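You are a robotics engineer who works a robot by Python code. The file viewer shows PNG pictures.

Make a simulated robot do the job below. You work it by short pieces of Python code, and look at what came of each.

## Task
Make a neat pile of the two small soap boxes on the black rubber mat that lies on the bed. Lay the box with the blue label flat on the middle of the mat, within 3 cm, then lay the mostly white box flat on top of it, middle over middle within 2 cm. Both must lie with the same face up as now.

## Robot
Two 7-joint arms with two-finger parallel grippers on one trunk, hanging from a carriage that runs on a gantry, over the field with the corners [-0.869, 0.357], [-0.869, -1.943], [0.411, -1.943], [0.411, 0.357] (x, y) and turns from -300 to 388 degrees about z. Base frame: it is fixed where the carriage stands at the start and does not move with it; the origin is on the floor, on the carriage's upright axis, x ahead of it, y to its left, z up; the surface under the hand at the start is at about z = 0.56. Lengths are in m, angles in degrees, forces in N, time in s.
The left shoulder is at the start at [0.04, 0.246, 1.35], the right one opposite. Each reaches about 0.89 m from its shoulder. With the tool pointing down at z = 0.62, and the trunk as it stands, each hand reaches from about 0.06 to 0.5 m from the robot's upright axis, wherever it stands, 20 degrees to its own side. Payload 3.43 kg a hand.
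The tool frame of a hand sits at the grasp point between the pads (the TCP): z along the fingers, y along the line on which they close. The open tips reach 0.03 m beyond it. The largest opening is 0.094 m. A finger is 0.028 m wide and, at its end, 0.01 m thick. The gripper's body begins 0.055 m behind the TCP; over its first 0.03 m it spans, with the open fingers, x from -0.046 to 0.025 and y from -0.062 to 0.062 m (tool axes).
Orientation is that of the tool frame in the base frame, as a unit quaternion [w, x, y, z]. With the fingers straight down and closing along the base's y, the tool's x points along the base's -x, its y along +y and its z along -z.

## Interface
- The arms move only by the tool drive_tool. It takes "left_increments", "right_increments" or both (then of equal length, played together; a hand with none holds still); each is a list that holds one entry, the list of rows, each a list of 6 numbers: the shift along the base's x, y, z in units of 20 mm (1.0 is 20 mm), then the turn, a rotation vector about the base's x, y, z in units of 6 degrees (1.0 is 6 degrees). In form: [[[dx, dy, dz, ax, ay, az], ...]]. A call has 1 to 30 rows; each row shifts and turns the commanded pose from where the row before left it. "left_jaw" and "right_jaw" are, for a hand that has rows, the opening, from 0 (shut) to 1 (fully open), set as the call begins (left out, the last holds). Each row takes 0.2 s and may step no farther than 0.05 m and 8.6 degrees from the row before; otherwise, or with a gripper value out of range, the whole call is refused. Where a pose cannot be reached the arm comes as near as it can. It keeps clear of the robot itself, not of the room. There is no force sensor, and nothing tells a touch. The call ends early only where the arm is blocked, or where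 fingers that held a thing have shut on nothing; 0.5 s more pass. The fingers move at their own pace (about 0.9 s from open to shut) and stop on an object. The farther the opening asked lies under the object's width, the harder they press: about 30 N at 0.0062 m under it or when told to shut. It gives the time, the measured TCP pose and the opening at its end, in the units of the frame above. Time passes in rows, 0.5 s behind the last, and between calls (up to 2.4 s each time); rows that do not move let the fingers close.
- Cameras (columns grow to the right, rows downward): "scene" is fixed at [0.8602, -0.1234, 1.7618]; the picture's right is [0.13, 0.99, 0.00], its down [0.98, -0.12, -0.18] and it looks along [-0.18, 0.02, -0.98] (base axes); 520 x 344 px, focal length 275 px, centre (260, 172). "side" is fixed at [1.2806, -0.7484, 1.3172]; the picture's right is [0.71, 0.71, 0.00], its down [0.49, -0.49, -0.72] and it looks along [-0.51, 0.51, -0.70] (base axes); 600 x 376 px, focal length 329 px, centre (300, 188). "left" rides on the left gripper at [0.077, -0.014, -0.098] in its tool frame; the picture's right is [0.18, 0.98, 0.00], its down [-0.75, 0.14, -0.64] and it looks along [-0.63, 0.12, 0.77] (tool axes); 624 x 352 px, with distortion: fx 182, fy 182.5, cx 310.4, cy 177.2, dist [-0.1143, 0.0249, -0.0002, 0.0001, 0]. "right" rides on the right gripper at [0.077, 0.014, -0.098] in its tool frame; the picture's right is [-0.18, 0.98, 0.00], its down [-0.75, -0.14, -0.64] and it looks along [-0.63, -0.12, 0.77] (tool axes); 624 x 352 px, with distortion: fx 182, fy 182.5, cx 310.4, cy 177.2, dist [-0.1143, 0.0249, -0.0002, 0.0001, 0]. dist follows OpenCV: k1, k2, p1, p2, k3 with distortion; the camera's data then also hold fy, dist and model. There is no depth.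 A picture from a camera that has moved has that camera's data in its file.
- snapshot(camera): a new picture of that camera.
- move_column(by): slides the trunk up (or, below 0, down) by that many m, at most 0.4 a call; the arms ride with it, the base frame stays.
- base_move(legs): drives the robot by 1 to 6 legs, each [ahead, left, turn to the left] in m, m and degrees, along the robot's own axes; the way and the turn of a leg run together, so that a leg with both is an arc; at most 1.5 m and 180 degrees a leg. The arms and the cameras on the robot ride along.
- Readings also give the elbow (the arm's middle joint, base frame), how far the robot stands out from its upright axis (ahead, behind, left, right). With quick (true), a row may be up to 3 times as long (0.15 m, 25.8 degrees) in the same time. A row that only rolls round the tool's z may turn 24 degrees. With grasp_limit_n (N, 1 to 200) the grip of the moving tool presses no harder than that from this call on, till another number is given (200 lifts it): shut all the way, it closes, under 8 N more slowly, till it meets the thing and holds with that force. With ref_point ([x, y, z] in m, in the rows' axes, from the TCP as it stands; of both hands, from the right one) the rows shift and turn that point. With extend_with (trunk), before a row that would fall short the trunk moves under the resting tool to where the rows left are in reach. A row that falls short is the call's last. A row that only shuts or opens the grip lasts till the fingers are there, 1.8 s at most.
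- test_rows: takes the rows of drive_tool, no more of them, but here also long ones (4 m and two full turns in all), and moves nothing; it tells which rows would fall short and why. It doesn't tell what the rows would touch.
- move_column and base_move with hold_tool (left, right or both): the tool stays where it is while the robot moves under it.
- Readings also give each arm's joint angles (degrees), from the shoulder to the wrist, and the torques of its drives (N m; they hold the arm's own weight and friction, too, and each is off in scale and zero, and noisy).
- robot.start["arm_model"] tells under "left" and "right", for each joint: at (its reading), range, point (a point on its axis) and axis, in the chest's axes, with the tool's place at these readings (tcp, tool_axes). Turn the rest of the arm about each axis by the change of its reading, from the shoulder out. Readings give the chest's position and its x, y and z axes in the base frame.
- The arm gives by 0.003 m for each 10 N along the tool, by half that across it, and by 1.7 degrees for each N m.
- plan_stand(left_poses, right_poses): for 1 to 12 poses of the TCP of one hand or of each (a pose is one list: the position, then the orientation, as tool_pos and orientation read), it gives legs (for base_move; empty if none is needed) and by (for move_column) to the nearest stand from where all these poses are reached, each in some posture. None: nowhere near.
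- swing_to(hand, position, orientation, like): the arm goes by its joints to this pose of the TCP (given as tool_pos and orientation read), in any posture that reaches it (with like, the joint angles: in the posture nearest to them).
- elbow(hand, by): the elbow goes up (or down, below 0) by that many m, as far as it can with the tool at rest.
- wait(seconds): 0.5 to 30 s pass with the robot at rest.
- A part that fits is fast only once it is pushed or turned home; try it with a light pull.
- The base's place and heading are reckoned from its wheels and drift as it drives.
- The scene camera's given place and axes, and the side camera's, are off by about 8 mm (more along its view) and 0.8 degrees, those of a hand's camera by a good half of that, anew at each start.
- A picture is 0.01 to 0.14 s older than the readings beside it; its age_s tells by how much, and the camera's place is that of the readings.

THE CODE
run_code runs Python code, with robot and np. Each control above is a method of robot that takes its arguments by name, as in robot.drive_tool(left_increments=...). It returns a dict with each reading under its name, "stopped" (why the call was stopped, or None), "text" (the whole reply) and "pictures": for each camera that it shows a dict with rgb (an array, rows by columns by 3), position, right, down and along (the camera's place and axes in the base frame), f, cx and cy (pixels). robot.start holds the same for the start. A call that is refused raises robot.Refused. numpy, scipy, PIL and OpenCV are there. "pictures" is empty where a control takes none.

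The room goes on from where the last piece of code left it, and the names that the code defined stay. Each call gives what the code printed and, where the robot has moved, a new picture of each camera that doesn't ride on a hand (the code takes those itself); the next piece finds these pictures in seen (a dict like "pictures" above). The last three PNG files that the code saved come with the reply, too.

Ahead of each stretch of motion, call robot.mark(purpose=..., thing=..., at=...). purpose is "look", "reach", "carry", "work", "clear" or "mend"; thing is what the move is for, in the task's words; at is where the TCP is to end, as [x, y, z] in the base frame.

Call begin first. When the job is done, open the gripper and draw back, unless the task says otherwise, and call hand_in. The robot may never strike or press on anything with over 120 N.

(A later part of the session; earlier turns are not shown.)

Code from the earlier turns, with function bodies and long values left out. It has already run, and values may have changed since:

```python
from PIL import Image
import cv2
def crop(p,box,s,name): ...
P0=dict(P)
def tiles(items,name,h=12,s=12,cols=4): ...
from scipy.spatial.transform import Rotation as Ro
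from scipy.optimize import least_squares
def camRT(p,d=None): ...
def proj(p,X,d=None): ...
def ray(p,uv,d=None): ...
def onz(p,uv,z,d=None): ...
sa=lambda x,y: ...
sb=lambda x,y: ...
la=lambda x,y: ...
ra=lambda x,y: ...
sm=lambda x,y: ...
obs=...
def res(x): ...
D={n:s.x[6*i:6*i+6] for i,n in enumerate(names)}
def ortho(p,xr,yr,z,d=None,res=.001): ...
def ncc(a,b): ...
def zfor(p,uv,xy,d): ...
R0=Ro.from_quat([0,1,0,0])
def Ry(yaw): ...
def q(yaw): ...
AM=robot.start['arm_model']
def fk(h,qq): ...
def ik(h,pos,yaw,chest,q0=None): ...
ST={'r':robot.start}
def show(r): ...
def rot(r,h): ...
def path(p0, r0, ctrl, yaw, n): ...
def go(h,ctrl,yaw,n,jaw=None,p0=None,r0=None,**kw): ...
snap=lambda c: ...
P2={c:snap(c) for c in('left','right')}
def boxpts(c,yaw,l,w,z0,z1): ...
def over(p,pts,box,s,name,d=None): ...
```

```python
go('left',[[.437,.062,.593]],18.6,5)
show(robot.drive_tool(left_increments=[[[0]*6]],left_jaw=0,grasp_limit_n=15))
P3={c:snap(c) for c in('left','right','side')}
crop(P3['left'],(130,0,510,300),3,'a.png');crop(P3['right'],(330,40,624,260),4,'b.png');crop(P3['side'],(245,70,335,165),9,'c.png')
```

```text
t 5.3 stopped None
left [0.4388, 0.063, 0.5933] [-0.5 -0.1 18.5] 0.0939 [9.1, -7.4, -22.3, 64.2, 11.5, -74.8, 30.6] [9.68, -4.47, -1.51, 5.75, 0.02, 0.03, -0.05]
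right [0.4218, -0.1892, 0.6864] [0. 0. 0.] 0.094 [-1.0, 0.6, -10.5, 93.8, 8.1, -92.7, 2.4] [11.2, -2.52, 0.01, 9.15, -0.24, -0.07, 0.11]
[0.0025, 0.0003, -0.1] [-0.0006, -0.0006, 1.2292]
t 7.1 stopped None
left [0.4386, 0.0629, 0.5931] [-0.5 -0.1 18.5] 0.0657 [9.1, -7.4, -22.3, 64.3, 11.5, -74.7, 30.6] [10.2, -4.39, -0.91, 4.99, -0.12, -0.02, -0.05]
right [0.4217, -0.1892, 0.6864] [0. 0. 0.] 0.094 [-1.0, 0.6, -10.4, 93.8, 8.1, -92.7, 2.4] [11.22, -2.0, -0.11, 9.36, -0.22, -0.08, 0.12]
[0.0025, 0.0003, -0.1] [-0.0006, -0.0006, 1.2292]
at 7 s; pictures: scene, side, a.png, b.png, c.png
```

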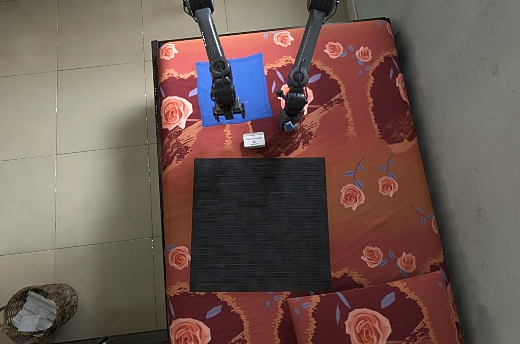

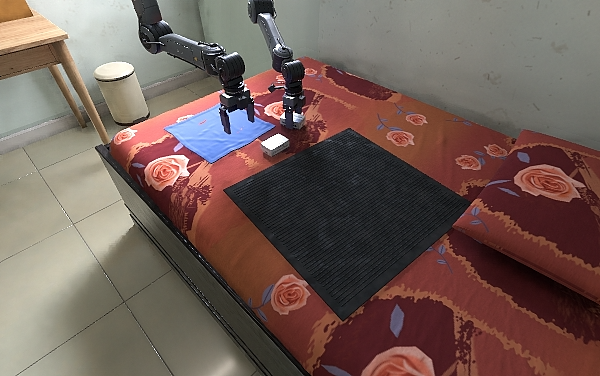

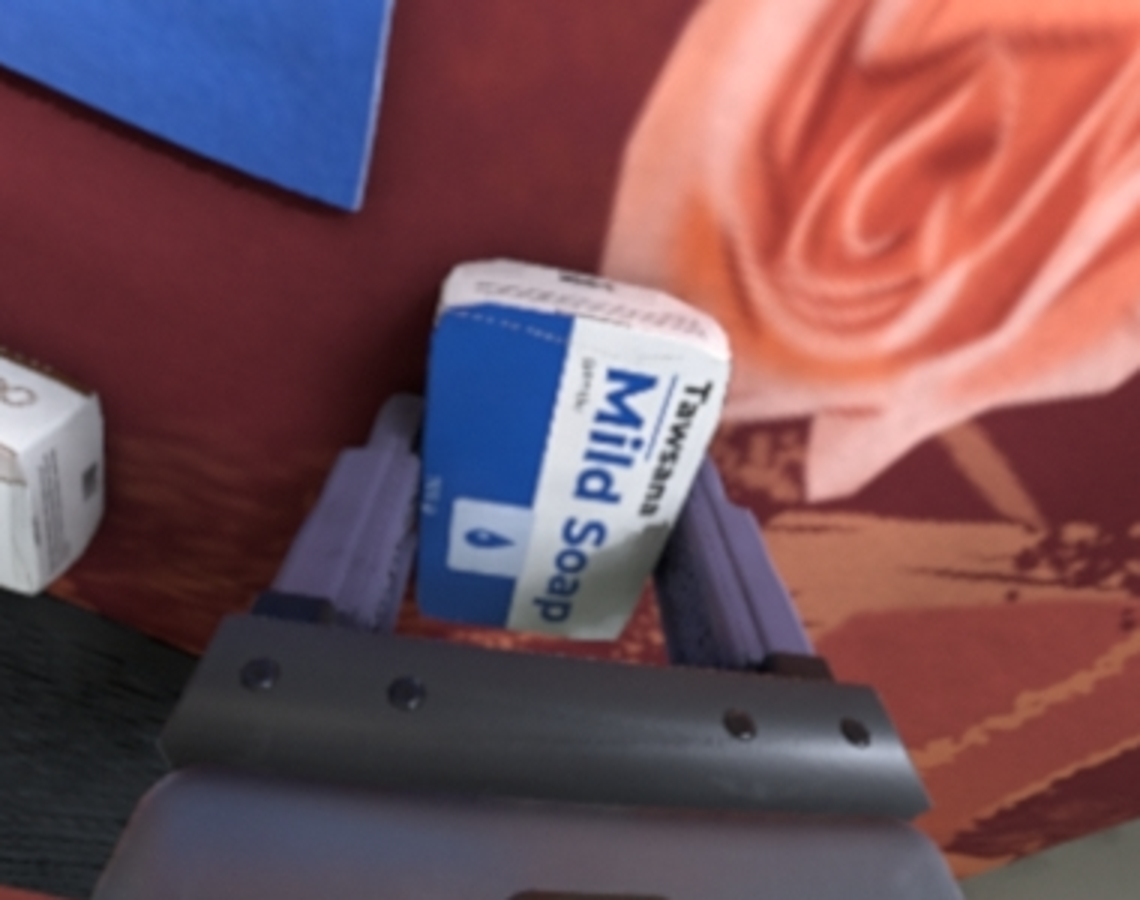

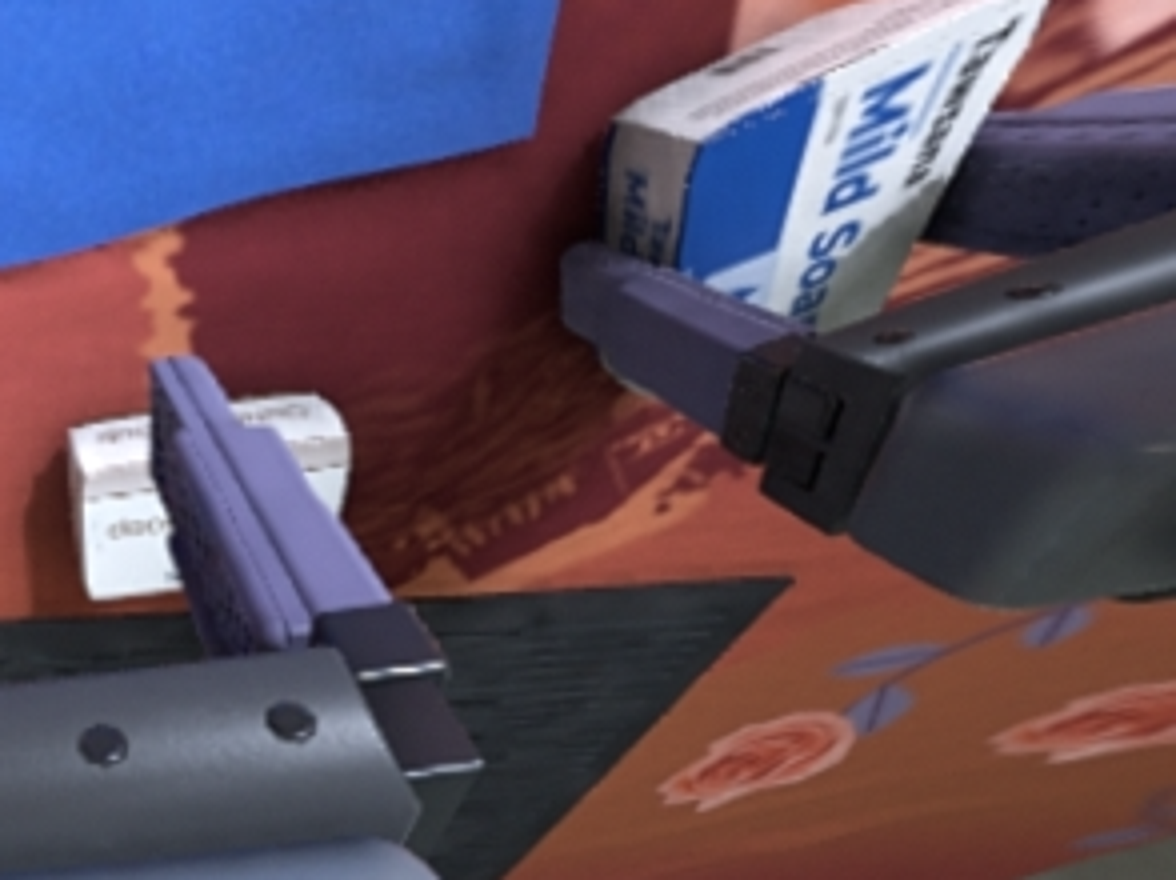

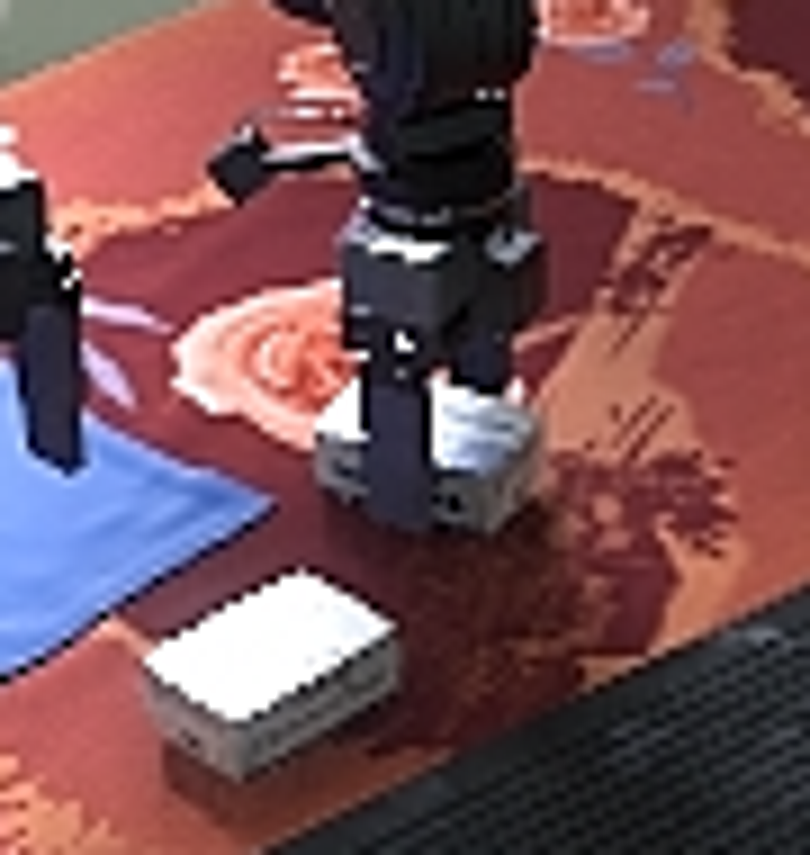

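```python
zgL=ST['r']['left_tool_pos'][2]
robot.mark(purpose='carry',thing='soap box with the blue label',at=[.465,.062,.675])
go('left',[[.4386,.0629,.66],[.465,.062,.675]],-6.2,6)
P4={c:snap(c) for c in('left','right')}
crop(P4['left'],(130,0,510,300),3,'a.png')
r=ST['r']
rows=path(r['right_tool_pos'],rot(r,'right'),[[.514,-.104,.69],[.514,-.104,.655]],89.6,16)
print(np.abs(np.array(rows)).max(0))
print(robot.test_rows(right_increments=[rows+[[0,0,-1.55,0,0,0]]*2])['text'])
```

```text
t 8.9 stopped stopped in row 6 (left hand): the held thing left the tool; the commanded pose is now the measured one
left [0.4638, 0.0601, 0.6746] [ 0.1 -0.2 -6.3] 0.0462 [11.3, -4.9, -23.3, 76.1, 0.9, -88.2, 16.7] [11.96, -4.16, -0.57, 5.43, 0.01, -0.16, -0.06]
right [0.4217, -0.1891, 0.6864] [0. 0. 0.] 0.094 [-1.0, 0.6, -10.4, 93.8, 8.1, -92.7, 2.4] [11.28, -1.9, -0.01, 9.2, -0.21, -0.1, 0.12]
[0.0025, 0.0003, -0.1] [-0.0006, -0.0006, 1.2292]
[0.4717 0.4349 0.2932 0.     0.     1.3927]
every row is in reach
at 9 s; pictures: scene, side, a.png
```

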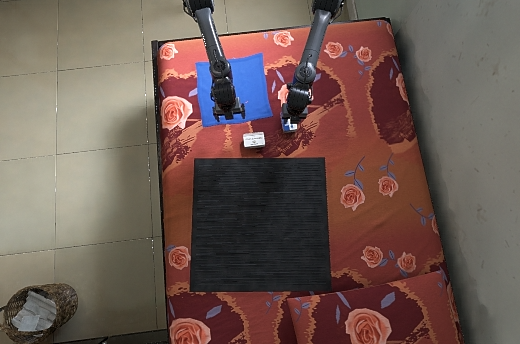

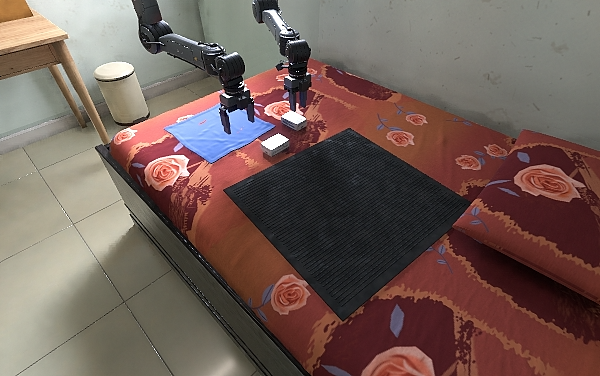

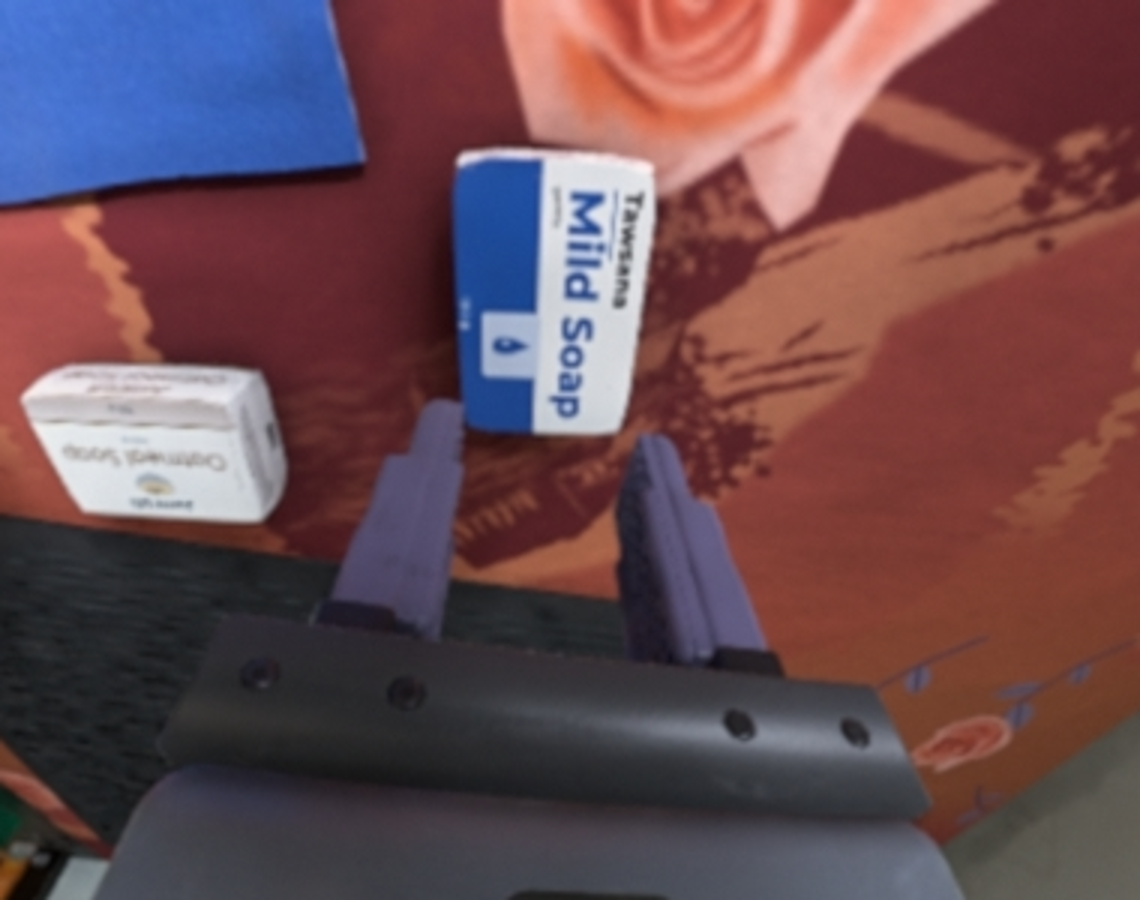

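```python
print(ST['r']['text'])
P5={c:snap(c) for c in('left','right','side','scene')}
def toolpts(p,h,pts):
    # tool pose from nominal camera mount
    sg=1 if h=='left' else -1
    Rc=np.array([[.1843*sg,.9829,0],[-.7535,.1415*sg,-.642],[-.631,.1178*sg,.7668]]).T
    Rm,t=camRT(p);Rt=Rm@Rc.T;tt=t-Rt@np.array([.077,-.014*sg,-.098])
    return np.array(pts)@Rt.T+tt
fp=lambda w:[[x,y*w/2,z] for y in(-1,1) for x,z in((.014,0),(-.014,0),(.007,.03),(.014,-.02))]
over(P3['left'],toolpts(P3['left'],'left',fp(.0657)),(200,60,430,240),6,'a.png',D['left'])
over(P5['left'],toolpts(P5['left'],'left',fp(.0462)),(200,30,430,240),5,'b.png',D['left'])
crop(P5['right'],(400,20,624,220),6,'c.png')
for P_,uvs in ((P3['left'],[(130+x/3,y/3) for x,y in((434,315),(730,362),(618,640),(418,612))]),(P4['left'],[(130+x/3,y/3) for x,y in((454,163),(656,168),(620,435),(465,431))])):
    Q=np.array([onz(P_,u,.589,D['left']) for u in uvs]);E=np.roll(Q,-1,0)-Q
    print(Q.mean(0),np.linalg.norm(E,axis=1),np.degrees(np.arctan2(E[:,1],E[:,0])))
```

```text
time: 8.9
left_tool_pos: [0.4638, 0.0601, 0.6746]
left_orientation: [0.002, 0.055, 0.998, 0.001]
left_width: 0.0462
left_joint angles: [11.3, -4.9, -23.3, 76.1, 0.9, -88.2, 16.7]
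left_joint torques: [11.96, -4.16, -0.57, 5.43, 0.01, -0.16, -0.06]
left_elbow: [0.1352, 0.2055, 0.9044]
right_tool_pos: [0.4217, -0.1891, 0.6864]
right_orientation: [0.0, 0.0, 1.0, 0.0]
right_width: 0.094
right_joint angles: [-1.0, 0.6, -10.4, 93.8, 8.1, -92.7, 2.4]
right_joint torques: [11.28, -1.9, -0.01, 9.2, -0.21, -0.1, 0.12]
right_elbow: [0.0645, -0.245, 0.8875]
left joints allow a turn about the tool's z of: [340.0, -80.0]
trunk travel left (down, up): [-0.383, 0.398]
robot x, y, heading: [0.0025, 0.0003, -0.1]
stands out: [0.515, 0.094, 0.308, 0.305]
chest position: [-0.0006, -0.0006, 1.2292]
chest axes: [[1.0, 0.0, 0.0], [0.0, 1.0, 0.0], [0.0, 0.0, 1.0]]
stopped in row 6 (left hand): the held thing left the tool; the commanded pose is now the measured one
[0.4393 0.0647 0.589 ] [0.059  0.088  0.0596 0.0852] [ 110.1661   19.1182  -72.5599 -161.3138]
[0.446  0.0612 0.589 ] [0.0593 0.0907 0.06   0.0902] [  93.0765    2.1411  -87.4246 -178.2954]
at 11 s; pictures: a.png, b.png, c.png
```

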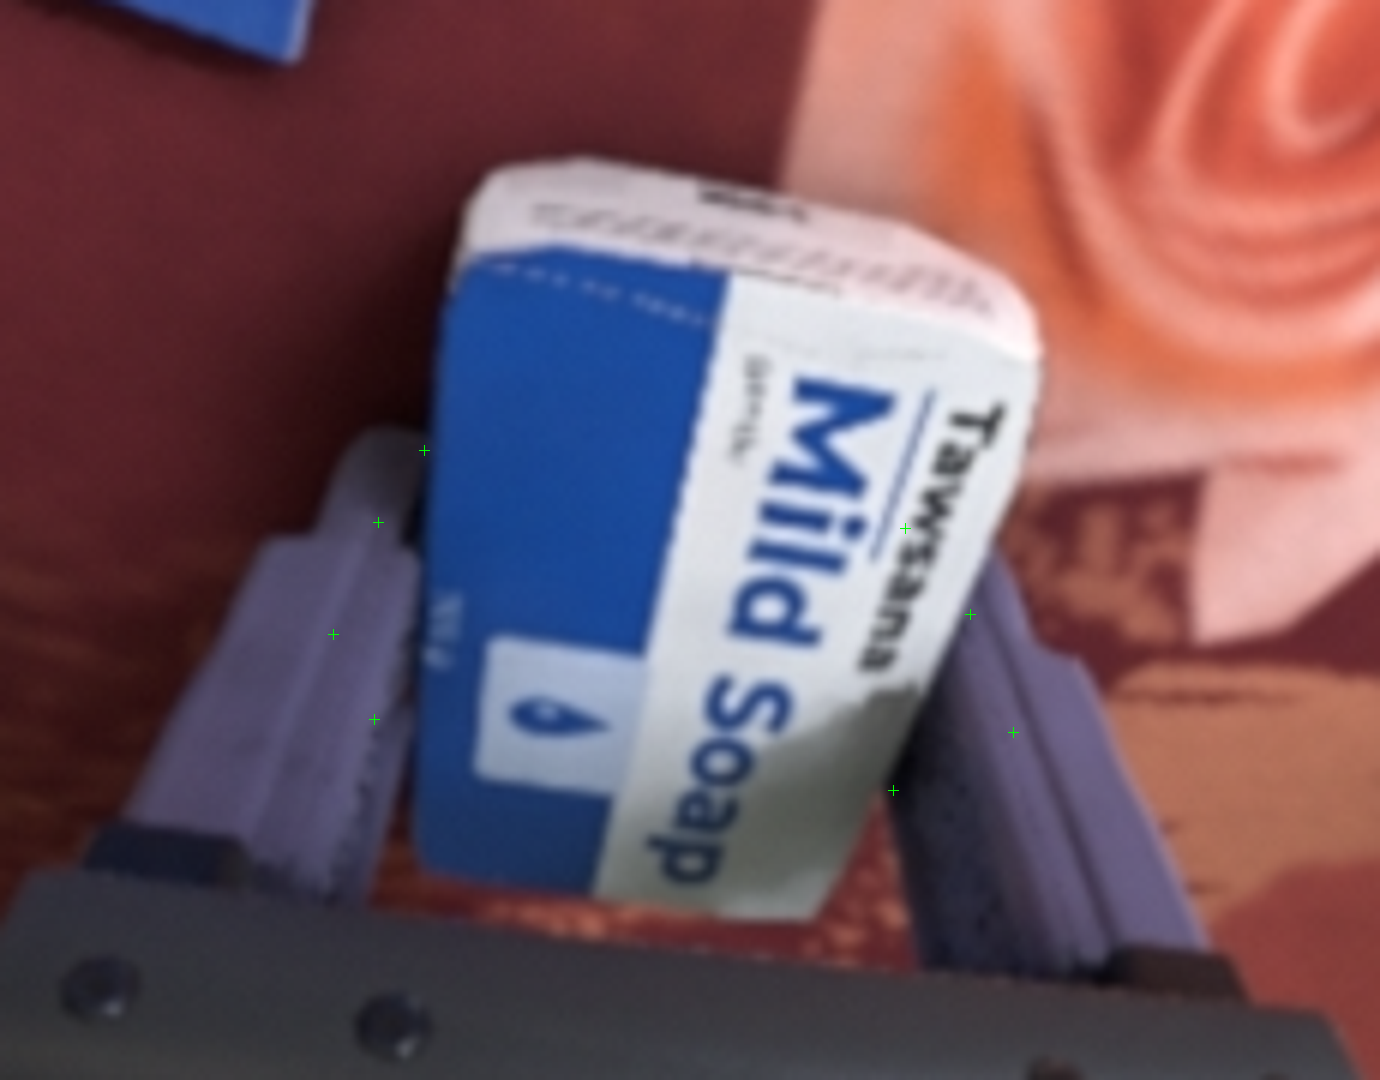

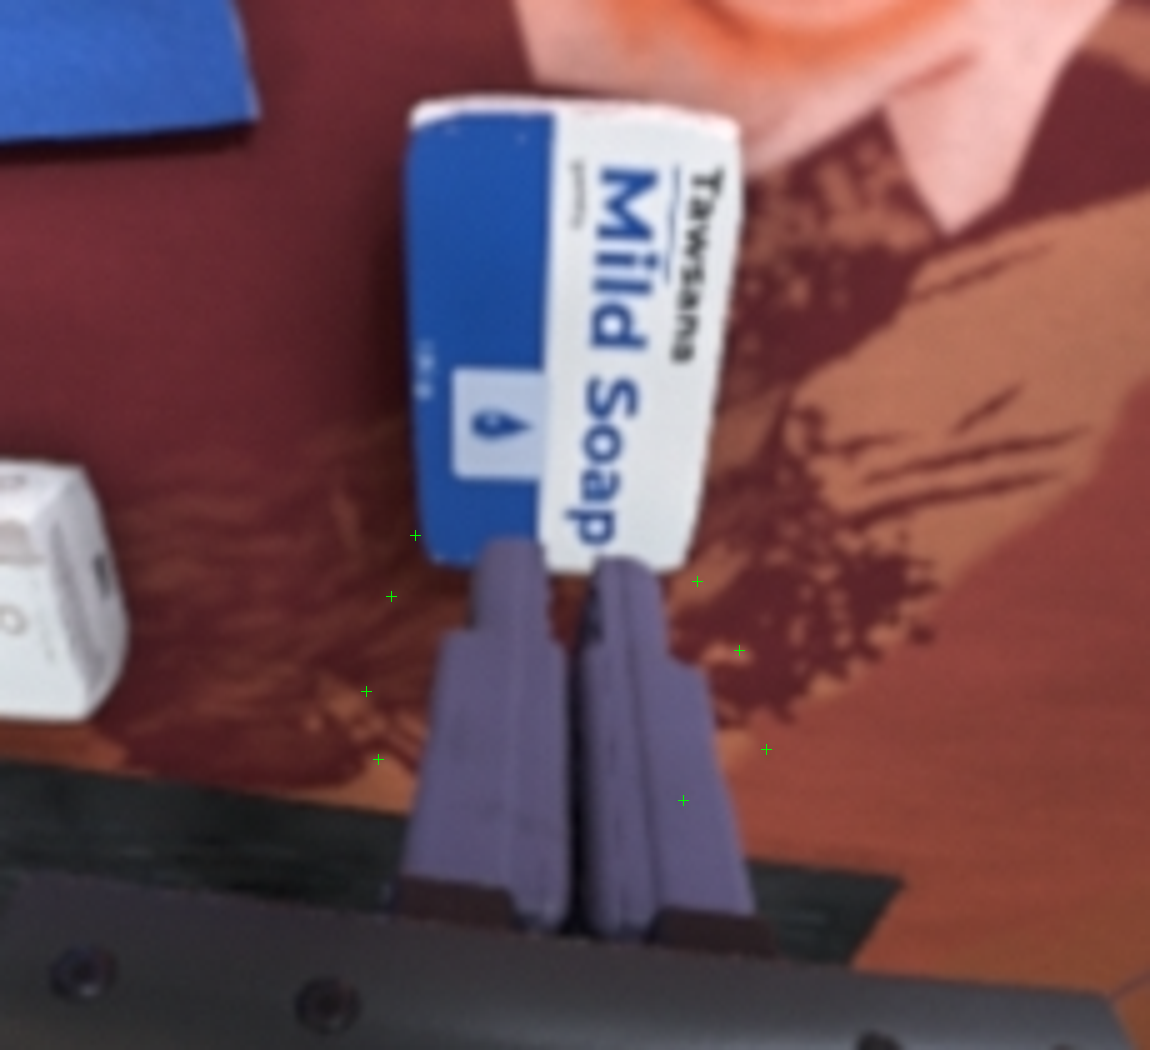

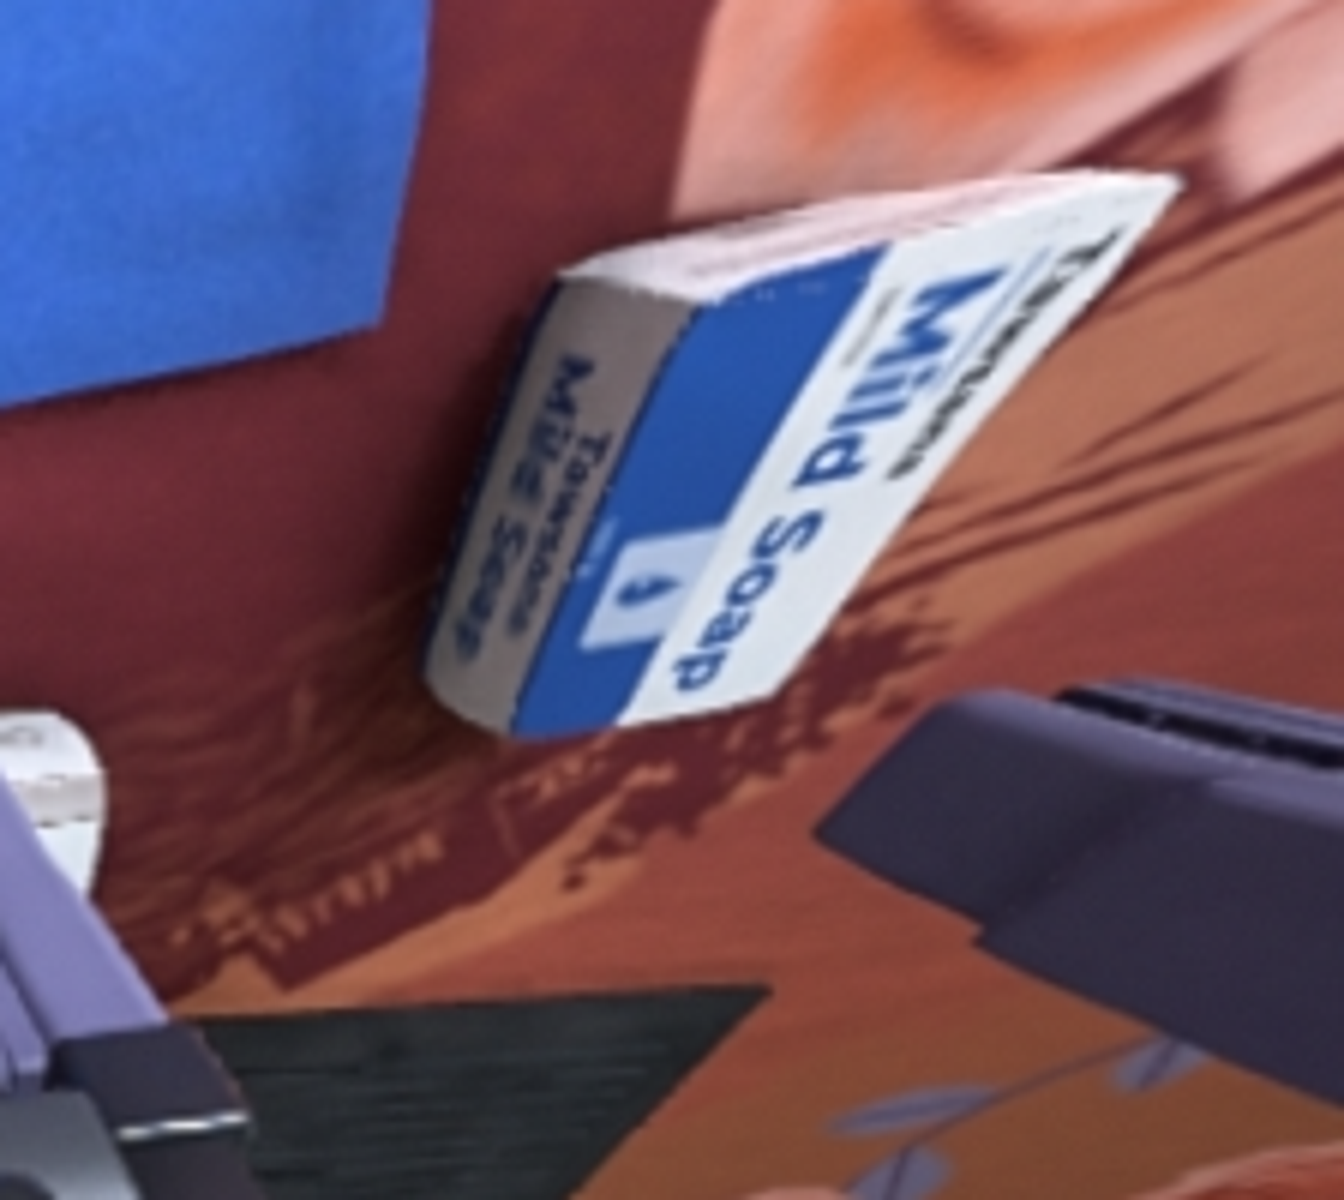

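```python
P6={c:snap(c) for c in('left','right')}
def avg(c,n=6):
    ps=[snap(c) for i in range(n)];p=dict(ps[0]);p['rgb']=np.mean([k['rgb'] for k in ps],0).astype(np.uint8);return p
def gam(p,g=.6):
    p=dict(p);p['rgb']=(255*(p['rgb']/255.)**g).astype(np.uint8);return p
A={c:avg(c) for c in('left','right','side')}
crop(gam(A['right']),(330,90,624,260),5,'a.png')
crop(gam(A['right'],1),(190,130,440,235),6,'b.png')
crop(gam(A['left'],.8),(0,0,400,260),3,'c.png')
```

```text
at 11 s; pictures: a.png, b.png, c.png
```

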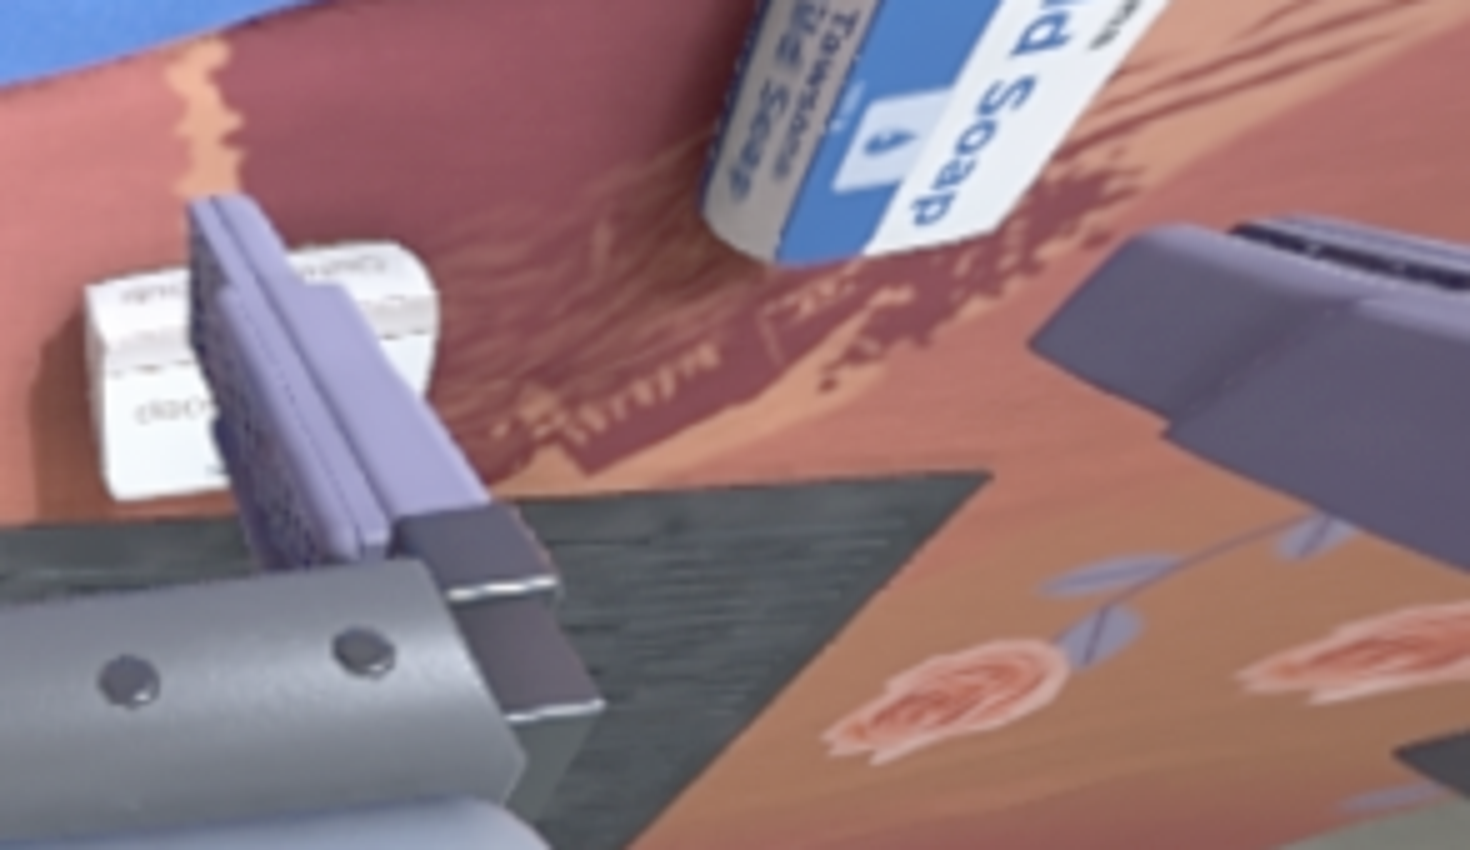

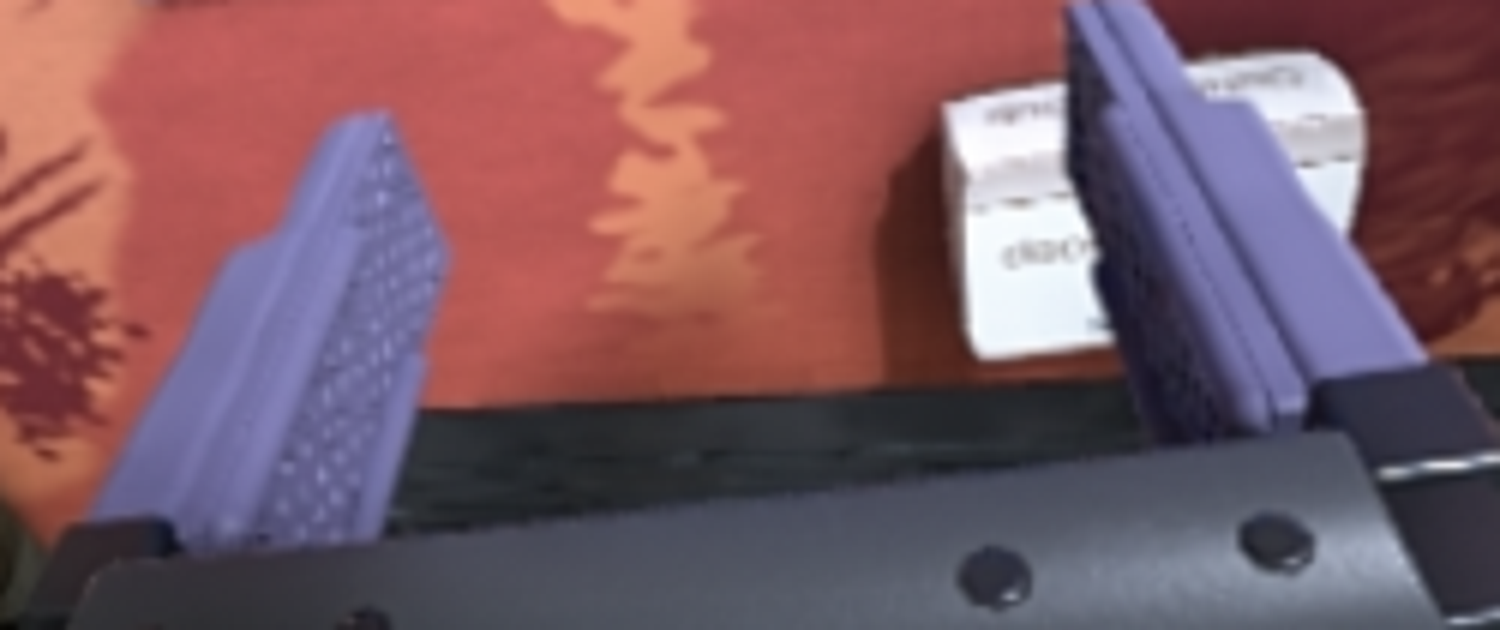

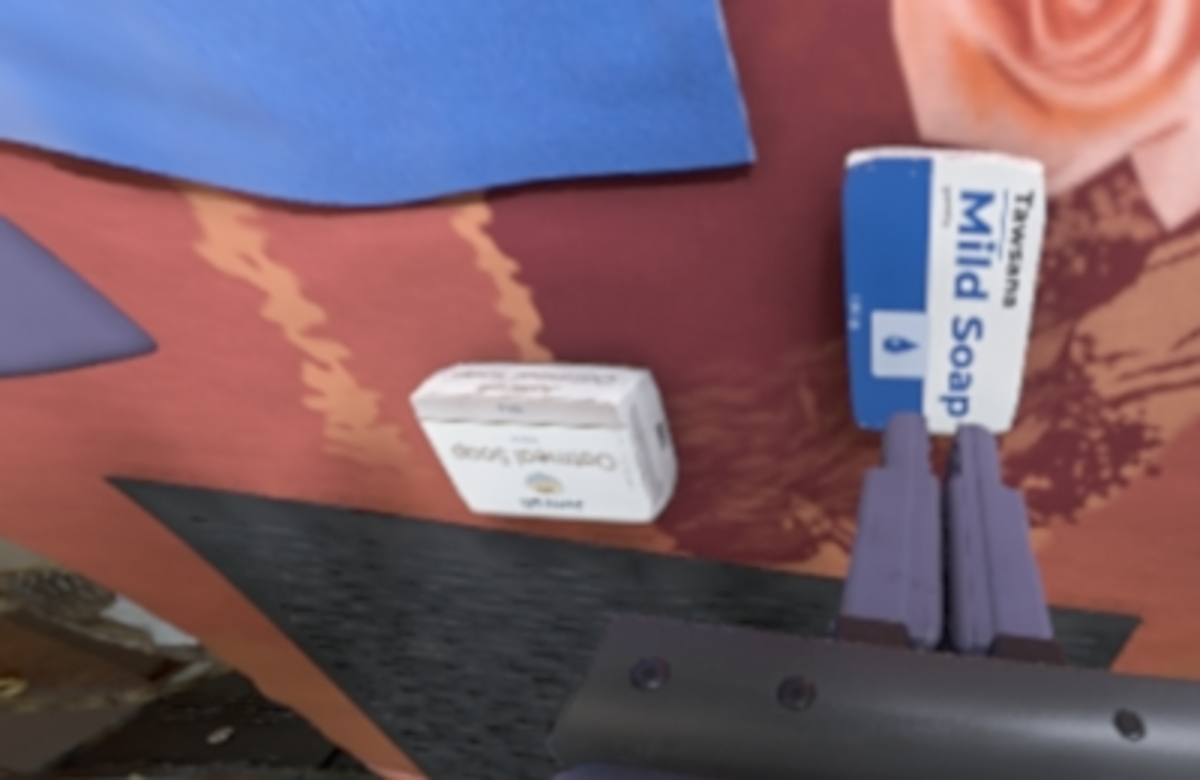

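```python
p=A['right'];O=toolpts(p,'right',np.vstack([np.zeros(3),np.eye(3)]));tt=O[0];Rt=(O[1:]-tt).T
g=lambda x,y:(190+x/6,130+y/6)
def ony(uv,y):
    t,v=ray(p,uv,D['right']);t=np.linalg.solve(Rt,t-tt);v=np.linalg.solve(Rt,v);return t+v*(y-t[1])/v[1]
def pair(a,b,w):
    f=lambda o:ony(a,o[0]-w/2)[2]-ony(b,o[0]+w/2)[2]
    o=least_squares(f,[0.],x_scale=.001,gtol=1e-15).x[0];return ony(a,o-w/2),ony(b,o+w/2)
print('tip near',pair(g(385,110),g(1068,3),.094));print('tip far',pair(g(452,255),g(1066,165),.094))
for w in(.088,.090):
    print(w,'lip near',pair(g(360,230),g(1105,108),w));print('lip far',pair(g(427,358),g(1095,265),w))
# box now, from both hand cameras
def tri(o):
    Am=np.zeros((3,3));b=np.zeros(3)
    for p_,uv,d in o:
        t,v=ray(p_,uv,d);M=np.eye(3)-np.outer(v,v);Am+=M;b+=M@t
    x=np.linalg.solve(Am,b);return x,[np.linalg.norm(proj(p_,x,d)[0]-uv).round(1) for p_,uv,d in o]
l5=lambda x,y:(200+x/5,30+y/5);r5=lambda x,y:(400+x/6,20+y/6)
for a,b in [((495,425),(646,590)),((555,114),(892,243)),((454,368),(625,543)),((453,476),(580,650)),((745,128),(1188,178))]:
    print(tri([(P5['left'],l5(*a),D['left']),(P5['right'],r5(*b),D['right'])]))
print('drop before',tri([(P0['left'],obs['bdrop']['left'],D['left']),(P2['left'],(180+578/5,708/5),D['left']),(P0['right'],obs['bdrop']['right'],D['right'])]))
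print('cloth',tri([(P0['left'],obs['c1']['left'],D['left']),(P2['left'],(180+430/5,315/5),D['left']),(P3['left'],(200+299/6,60+64/6),D['left']),(P5['left'],l5(259,119),D['left'])]))
print(toolpts(P3['left'],'left',[[0,0,0]]),toolpts(P5['left'],'left',[[0,0,0]]),toolpts(P5['right'],'right',[[0,0,0]]))
```

```text
tip near (array([ 0.0112, -0.048 ,  0.0313]), array([0.0106, 0.046 , 0.0313]))
tip far (array([-0.016 , -0.0478,  0.0323]), array([-0.016 ,  0.0462,  0.0323]))
0.088 lip near (array([ 0.0102, -0.0445,  0.004 ]), array([0.0114, 0.0435, 0.004 ]))
lip far (array([-0.0126, -0.0446,  0.0052]), array([-0.0123,  0.0434,  0.0052]))
0.09 lip near (array([ 0.0086, -0.0459,  0.0064]), array([0.0099, 0.0441, 0.0064]))
lip far (array([-0.0147, -0.0459,  0.0076]), array([-0.0144,  0.0441,  0.0076]))
(array([0.4561, 0.048 , 0.5899]), [np.float64(1.1), np.float64(0.9)])
(array([0.3988, 0.0562, 0.5883]), [np.float64(1.4), np.float64(1.8)])
(array([0.4453, 0.0392, 0.5889]), [np.float64(0.9), np.float64(0.8)])
(array([0.4679, 0.0394, 0.5903]), [np.float64(1.0), np.float64(0.8)])
(array([0.3992, 0.0896, 0.5882]), [np.float64(0.0), np.float64(0.0)])
drop before (array([0.4516, 0.0529, 0.5903]), [np.float64(0.4), np.float64(1.4), np.float64(0.5)])
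cloth (array([ 0.4045, -0.0015,  0.5658]), [np.float64(0.3), np.float64(0.6), np.float64(2.0), np.float64(1.5)])
[[0.4378 0.0622 0.5934]] [[0.4639 0.0601 0.6744]] [[ 0.4211 -0.1902  0.6879]]
at 11 s; pictures: none, as the robot has not moved
```

```python
robot.mark(purpose='mend',thing='soap box with the blue label',at=[.445,.061,.599])
r=go('left',[[.445,.061,.665],[.445,.061,.637]],2.4,6,jaw=1.0)
if r['left_width']>.085 and not r['stopped']:
    go('left',[[.445,.061,.599]],2.4,4,p0=[.445,.061,.637],r0=Ry(2.4))
    show(robot.drive_tool(left_increments=[[[0]*6]],left_jaw=0,grasp_limit_n=20))
P7={c:snap(c) for c in('left','right','side')}
crop(P7['left'],(200,60,430,240),5,'a.png');crop(gam(P7['right'],.8),(420,20,624,200),6,'b.png')
```

```text
t 12.3 stopped None
left [0.4456, 0.062, 0.6354] [ 0.  -0.1  2.6] 0.0936 [9.2, -4.9, -24.4, 72.5, 5.4, -82.8, 22.2] [10.32, -4.65, -0.41, 5.02, 0.05, 0.02, 0.02]
right [0.4218, -0.1892, 0.6864] [0. 0. 0.] 0.094 [-1.0, 0.6, -10.5, 93.8, 8.1, -92.7, 2.4] [11.12, -1.97, -0.01, 9.41, -0.24, -0.09, 0.12]
[0.0025, 0.0003, -0.1] [-0.0005, -0.0007, 1.2292]
t 13.4 stopped None
left [0.4457, 0.0617, 0.5995] [ 0.  -0.1  2.6] 0.0936 [10.7, -6.0, -23.5, 64.1, 5.0, -76.2, 22.0] [10.59, -4.06, -0.75, 5.36, -0.06, 0.03, 0.01]
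right [0.4217, -0.1892, 0.6864] [0. 0. 0.] 0.094 [-1.0, 0.6, -10.5, 93.8, 8.1, -92.7, 2.4] [11.27, -2.48, 0.14, 9.15, -0.24, -0.09, 0.11]
[0.0025, 0.0003, -0.1] [-0.0006, -0.0006, 1.2292]
t 15.5 stopped None
left [0.4459, 0.062, 0.5998] [-0.1 -0.1  2.6] 0.0611 [10.6, -6.0, -23.3, 64.3, 4.8, -76.2, 21.9] [10.55, -4.18, -0.5, 5.49, -0.06, -0.05, -0.18]
right [0.4217, -0.1894, 0.6864] [0. 0. 0.] 0.094 [-1.0, 0.6, -10.4, 93.8, 8.1, -92.7, 2.4] [11.21, -2.11, -0.01, 9.26, -0.22, -0.07, 0.13]
[0.0025, 0.0003, -0.1] [-0.0006, -0.0007, 1.2292]
at 16 s; pictures: scene, side, a.png, b.png
```

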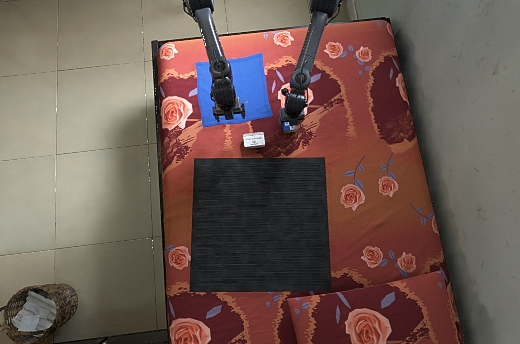

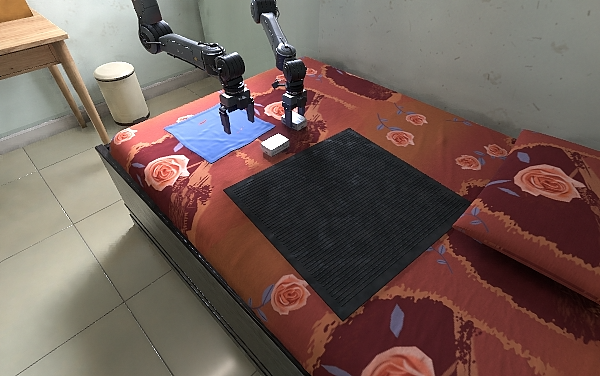

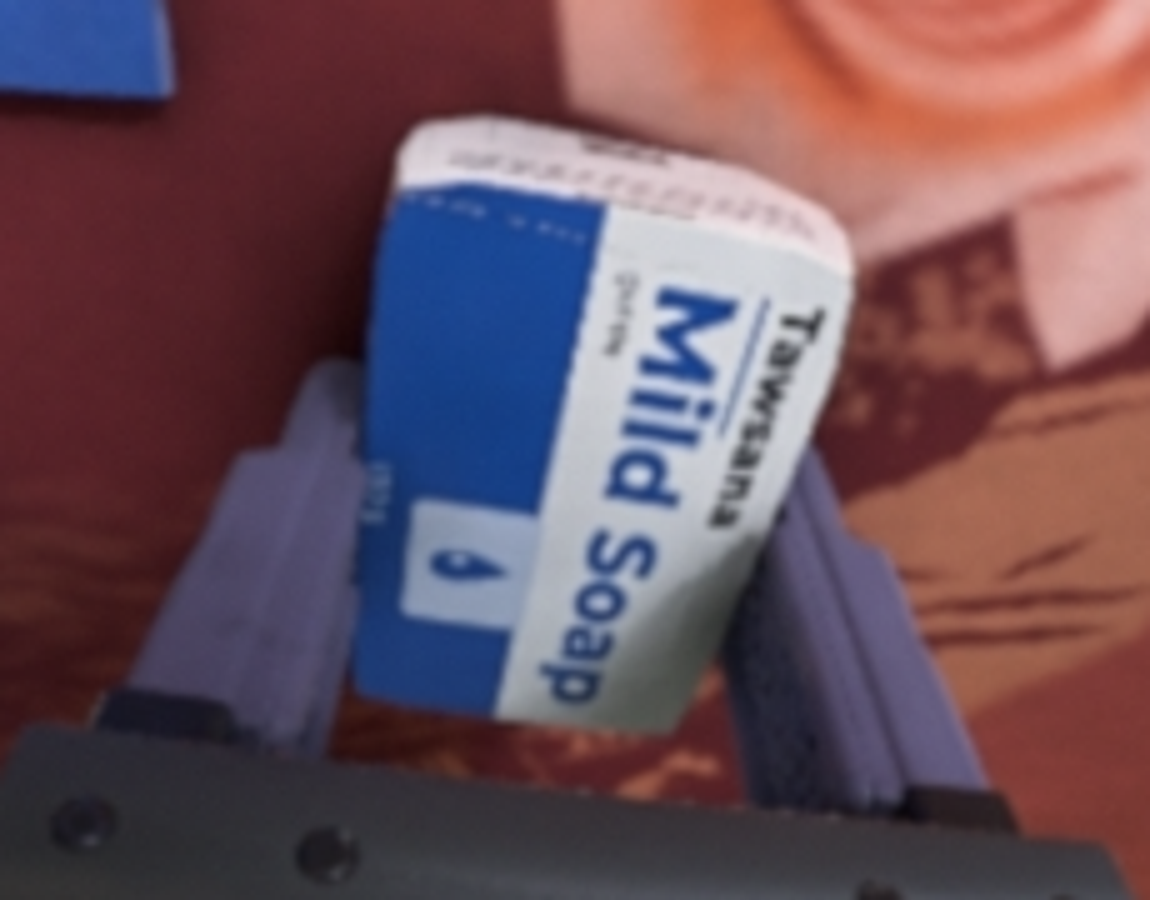

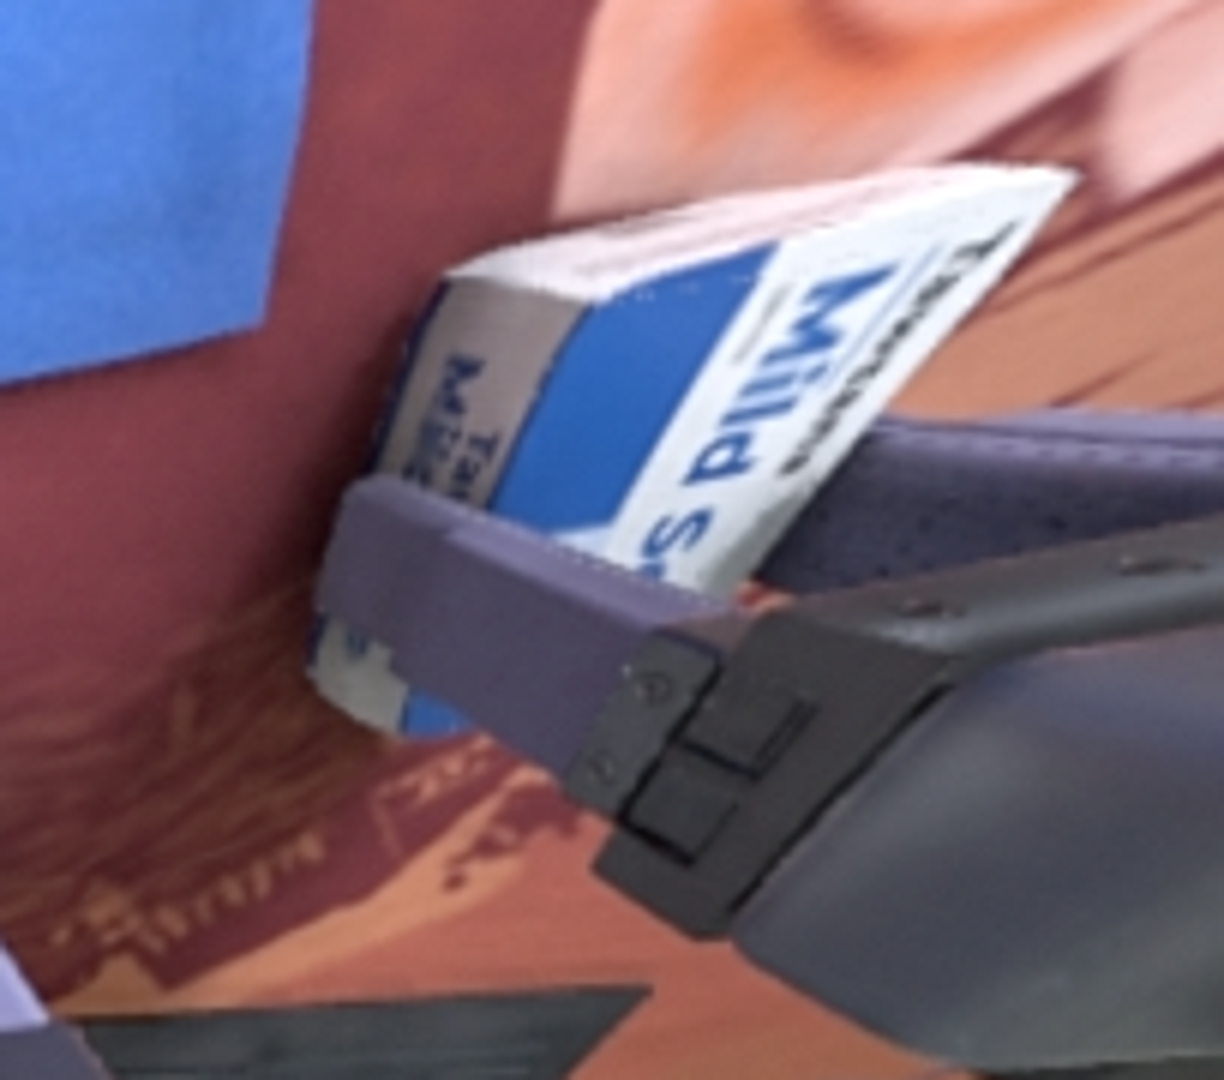

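```python
zgL=ST['r']['left_tool_pos'][2]
robot.mark(purpose='carry',thing='soap box with the blue label',at=[.455,.065,.648])
go('left',[[.445,.061,.635],[.455,.065,.648]],-6.2,6,p0=[.445,.061,.599],r0=Ry(2.4))
P8={c:snap(c) for c in('left','right')}
crop(P8['left'],(200,60,430,240),5,'a.png');crop(gam(P8['right'],.8),(420,20,624,240),5,'b.png')
```

```text
t 17.1 stopped None
left [0.4554, 0.0652, 0.648] [-0.1  0.1 -5.8] 0.0611 [10.3, -4.6, -23.0, 73.2, 0.7, -84.5, 16.9] [11.21, -4.05, -0.49, 5.63, -0.09, -0.04, -0.05]
right [0.4217, -0.1891, 0.6864] [0. 0. 0.] 0.094 [-1.0, 0.6, -10.4, 93.8, 8.1, -92.7, 2.4] [11.16, -1.67, -0.13, 9.12, -0.23, -0.09, 0.14]
[0.0025, 0.0003, -0.1] [-0.0006, -0.0006, 1.2292]
at 17 s; pictures: scene, side, a.png, b.png
```

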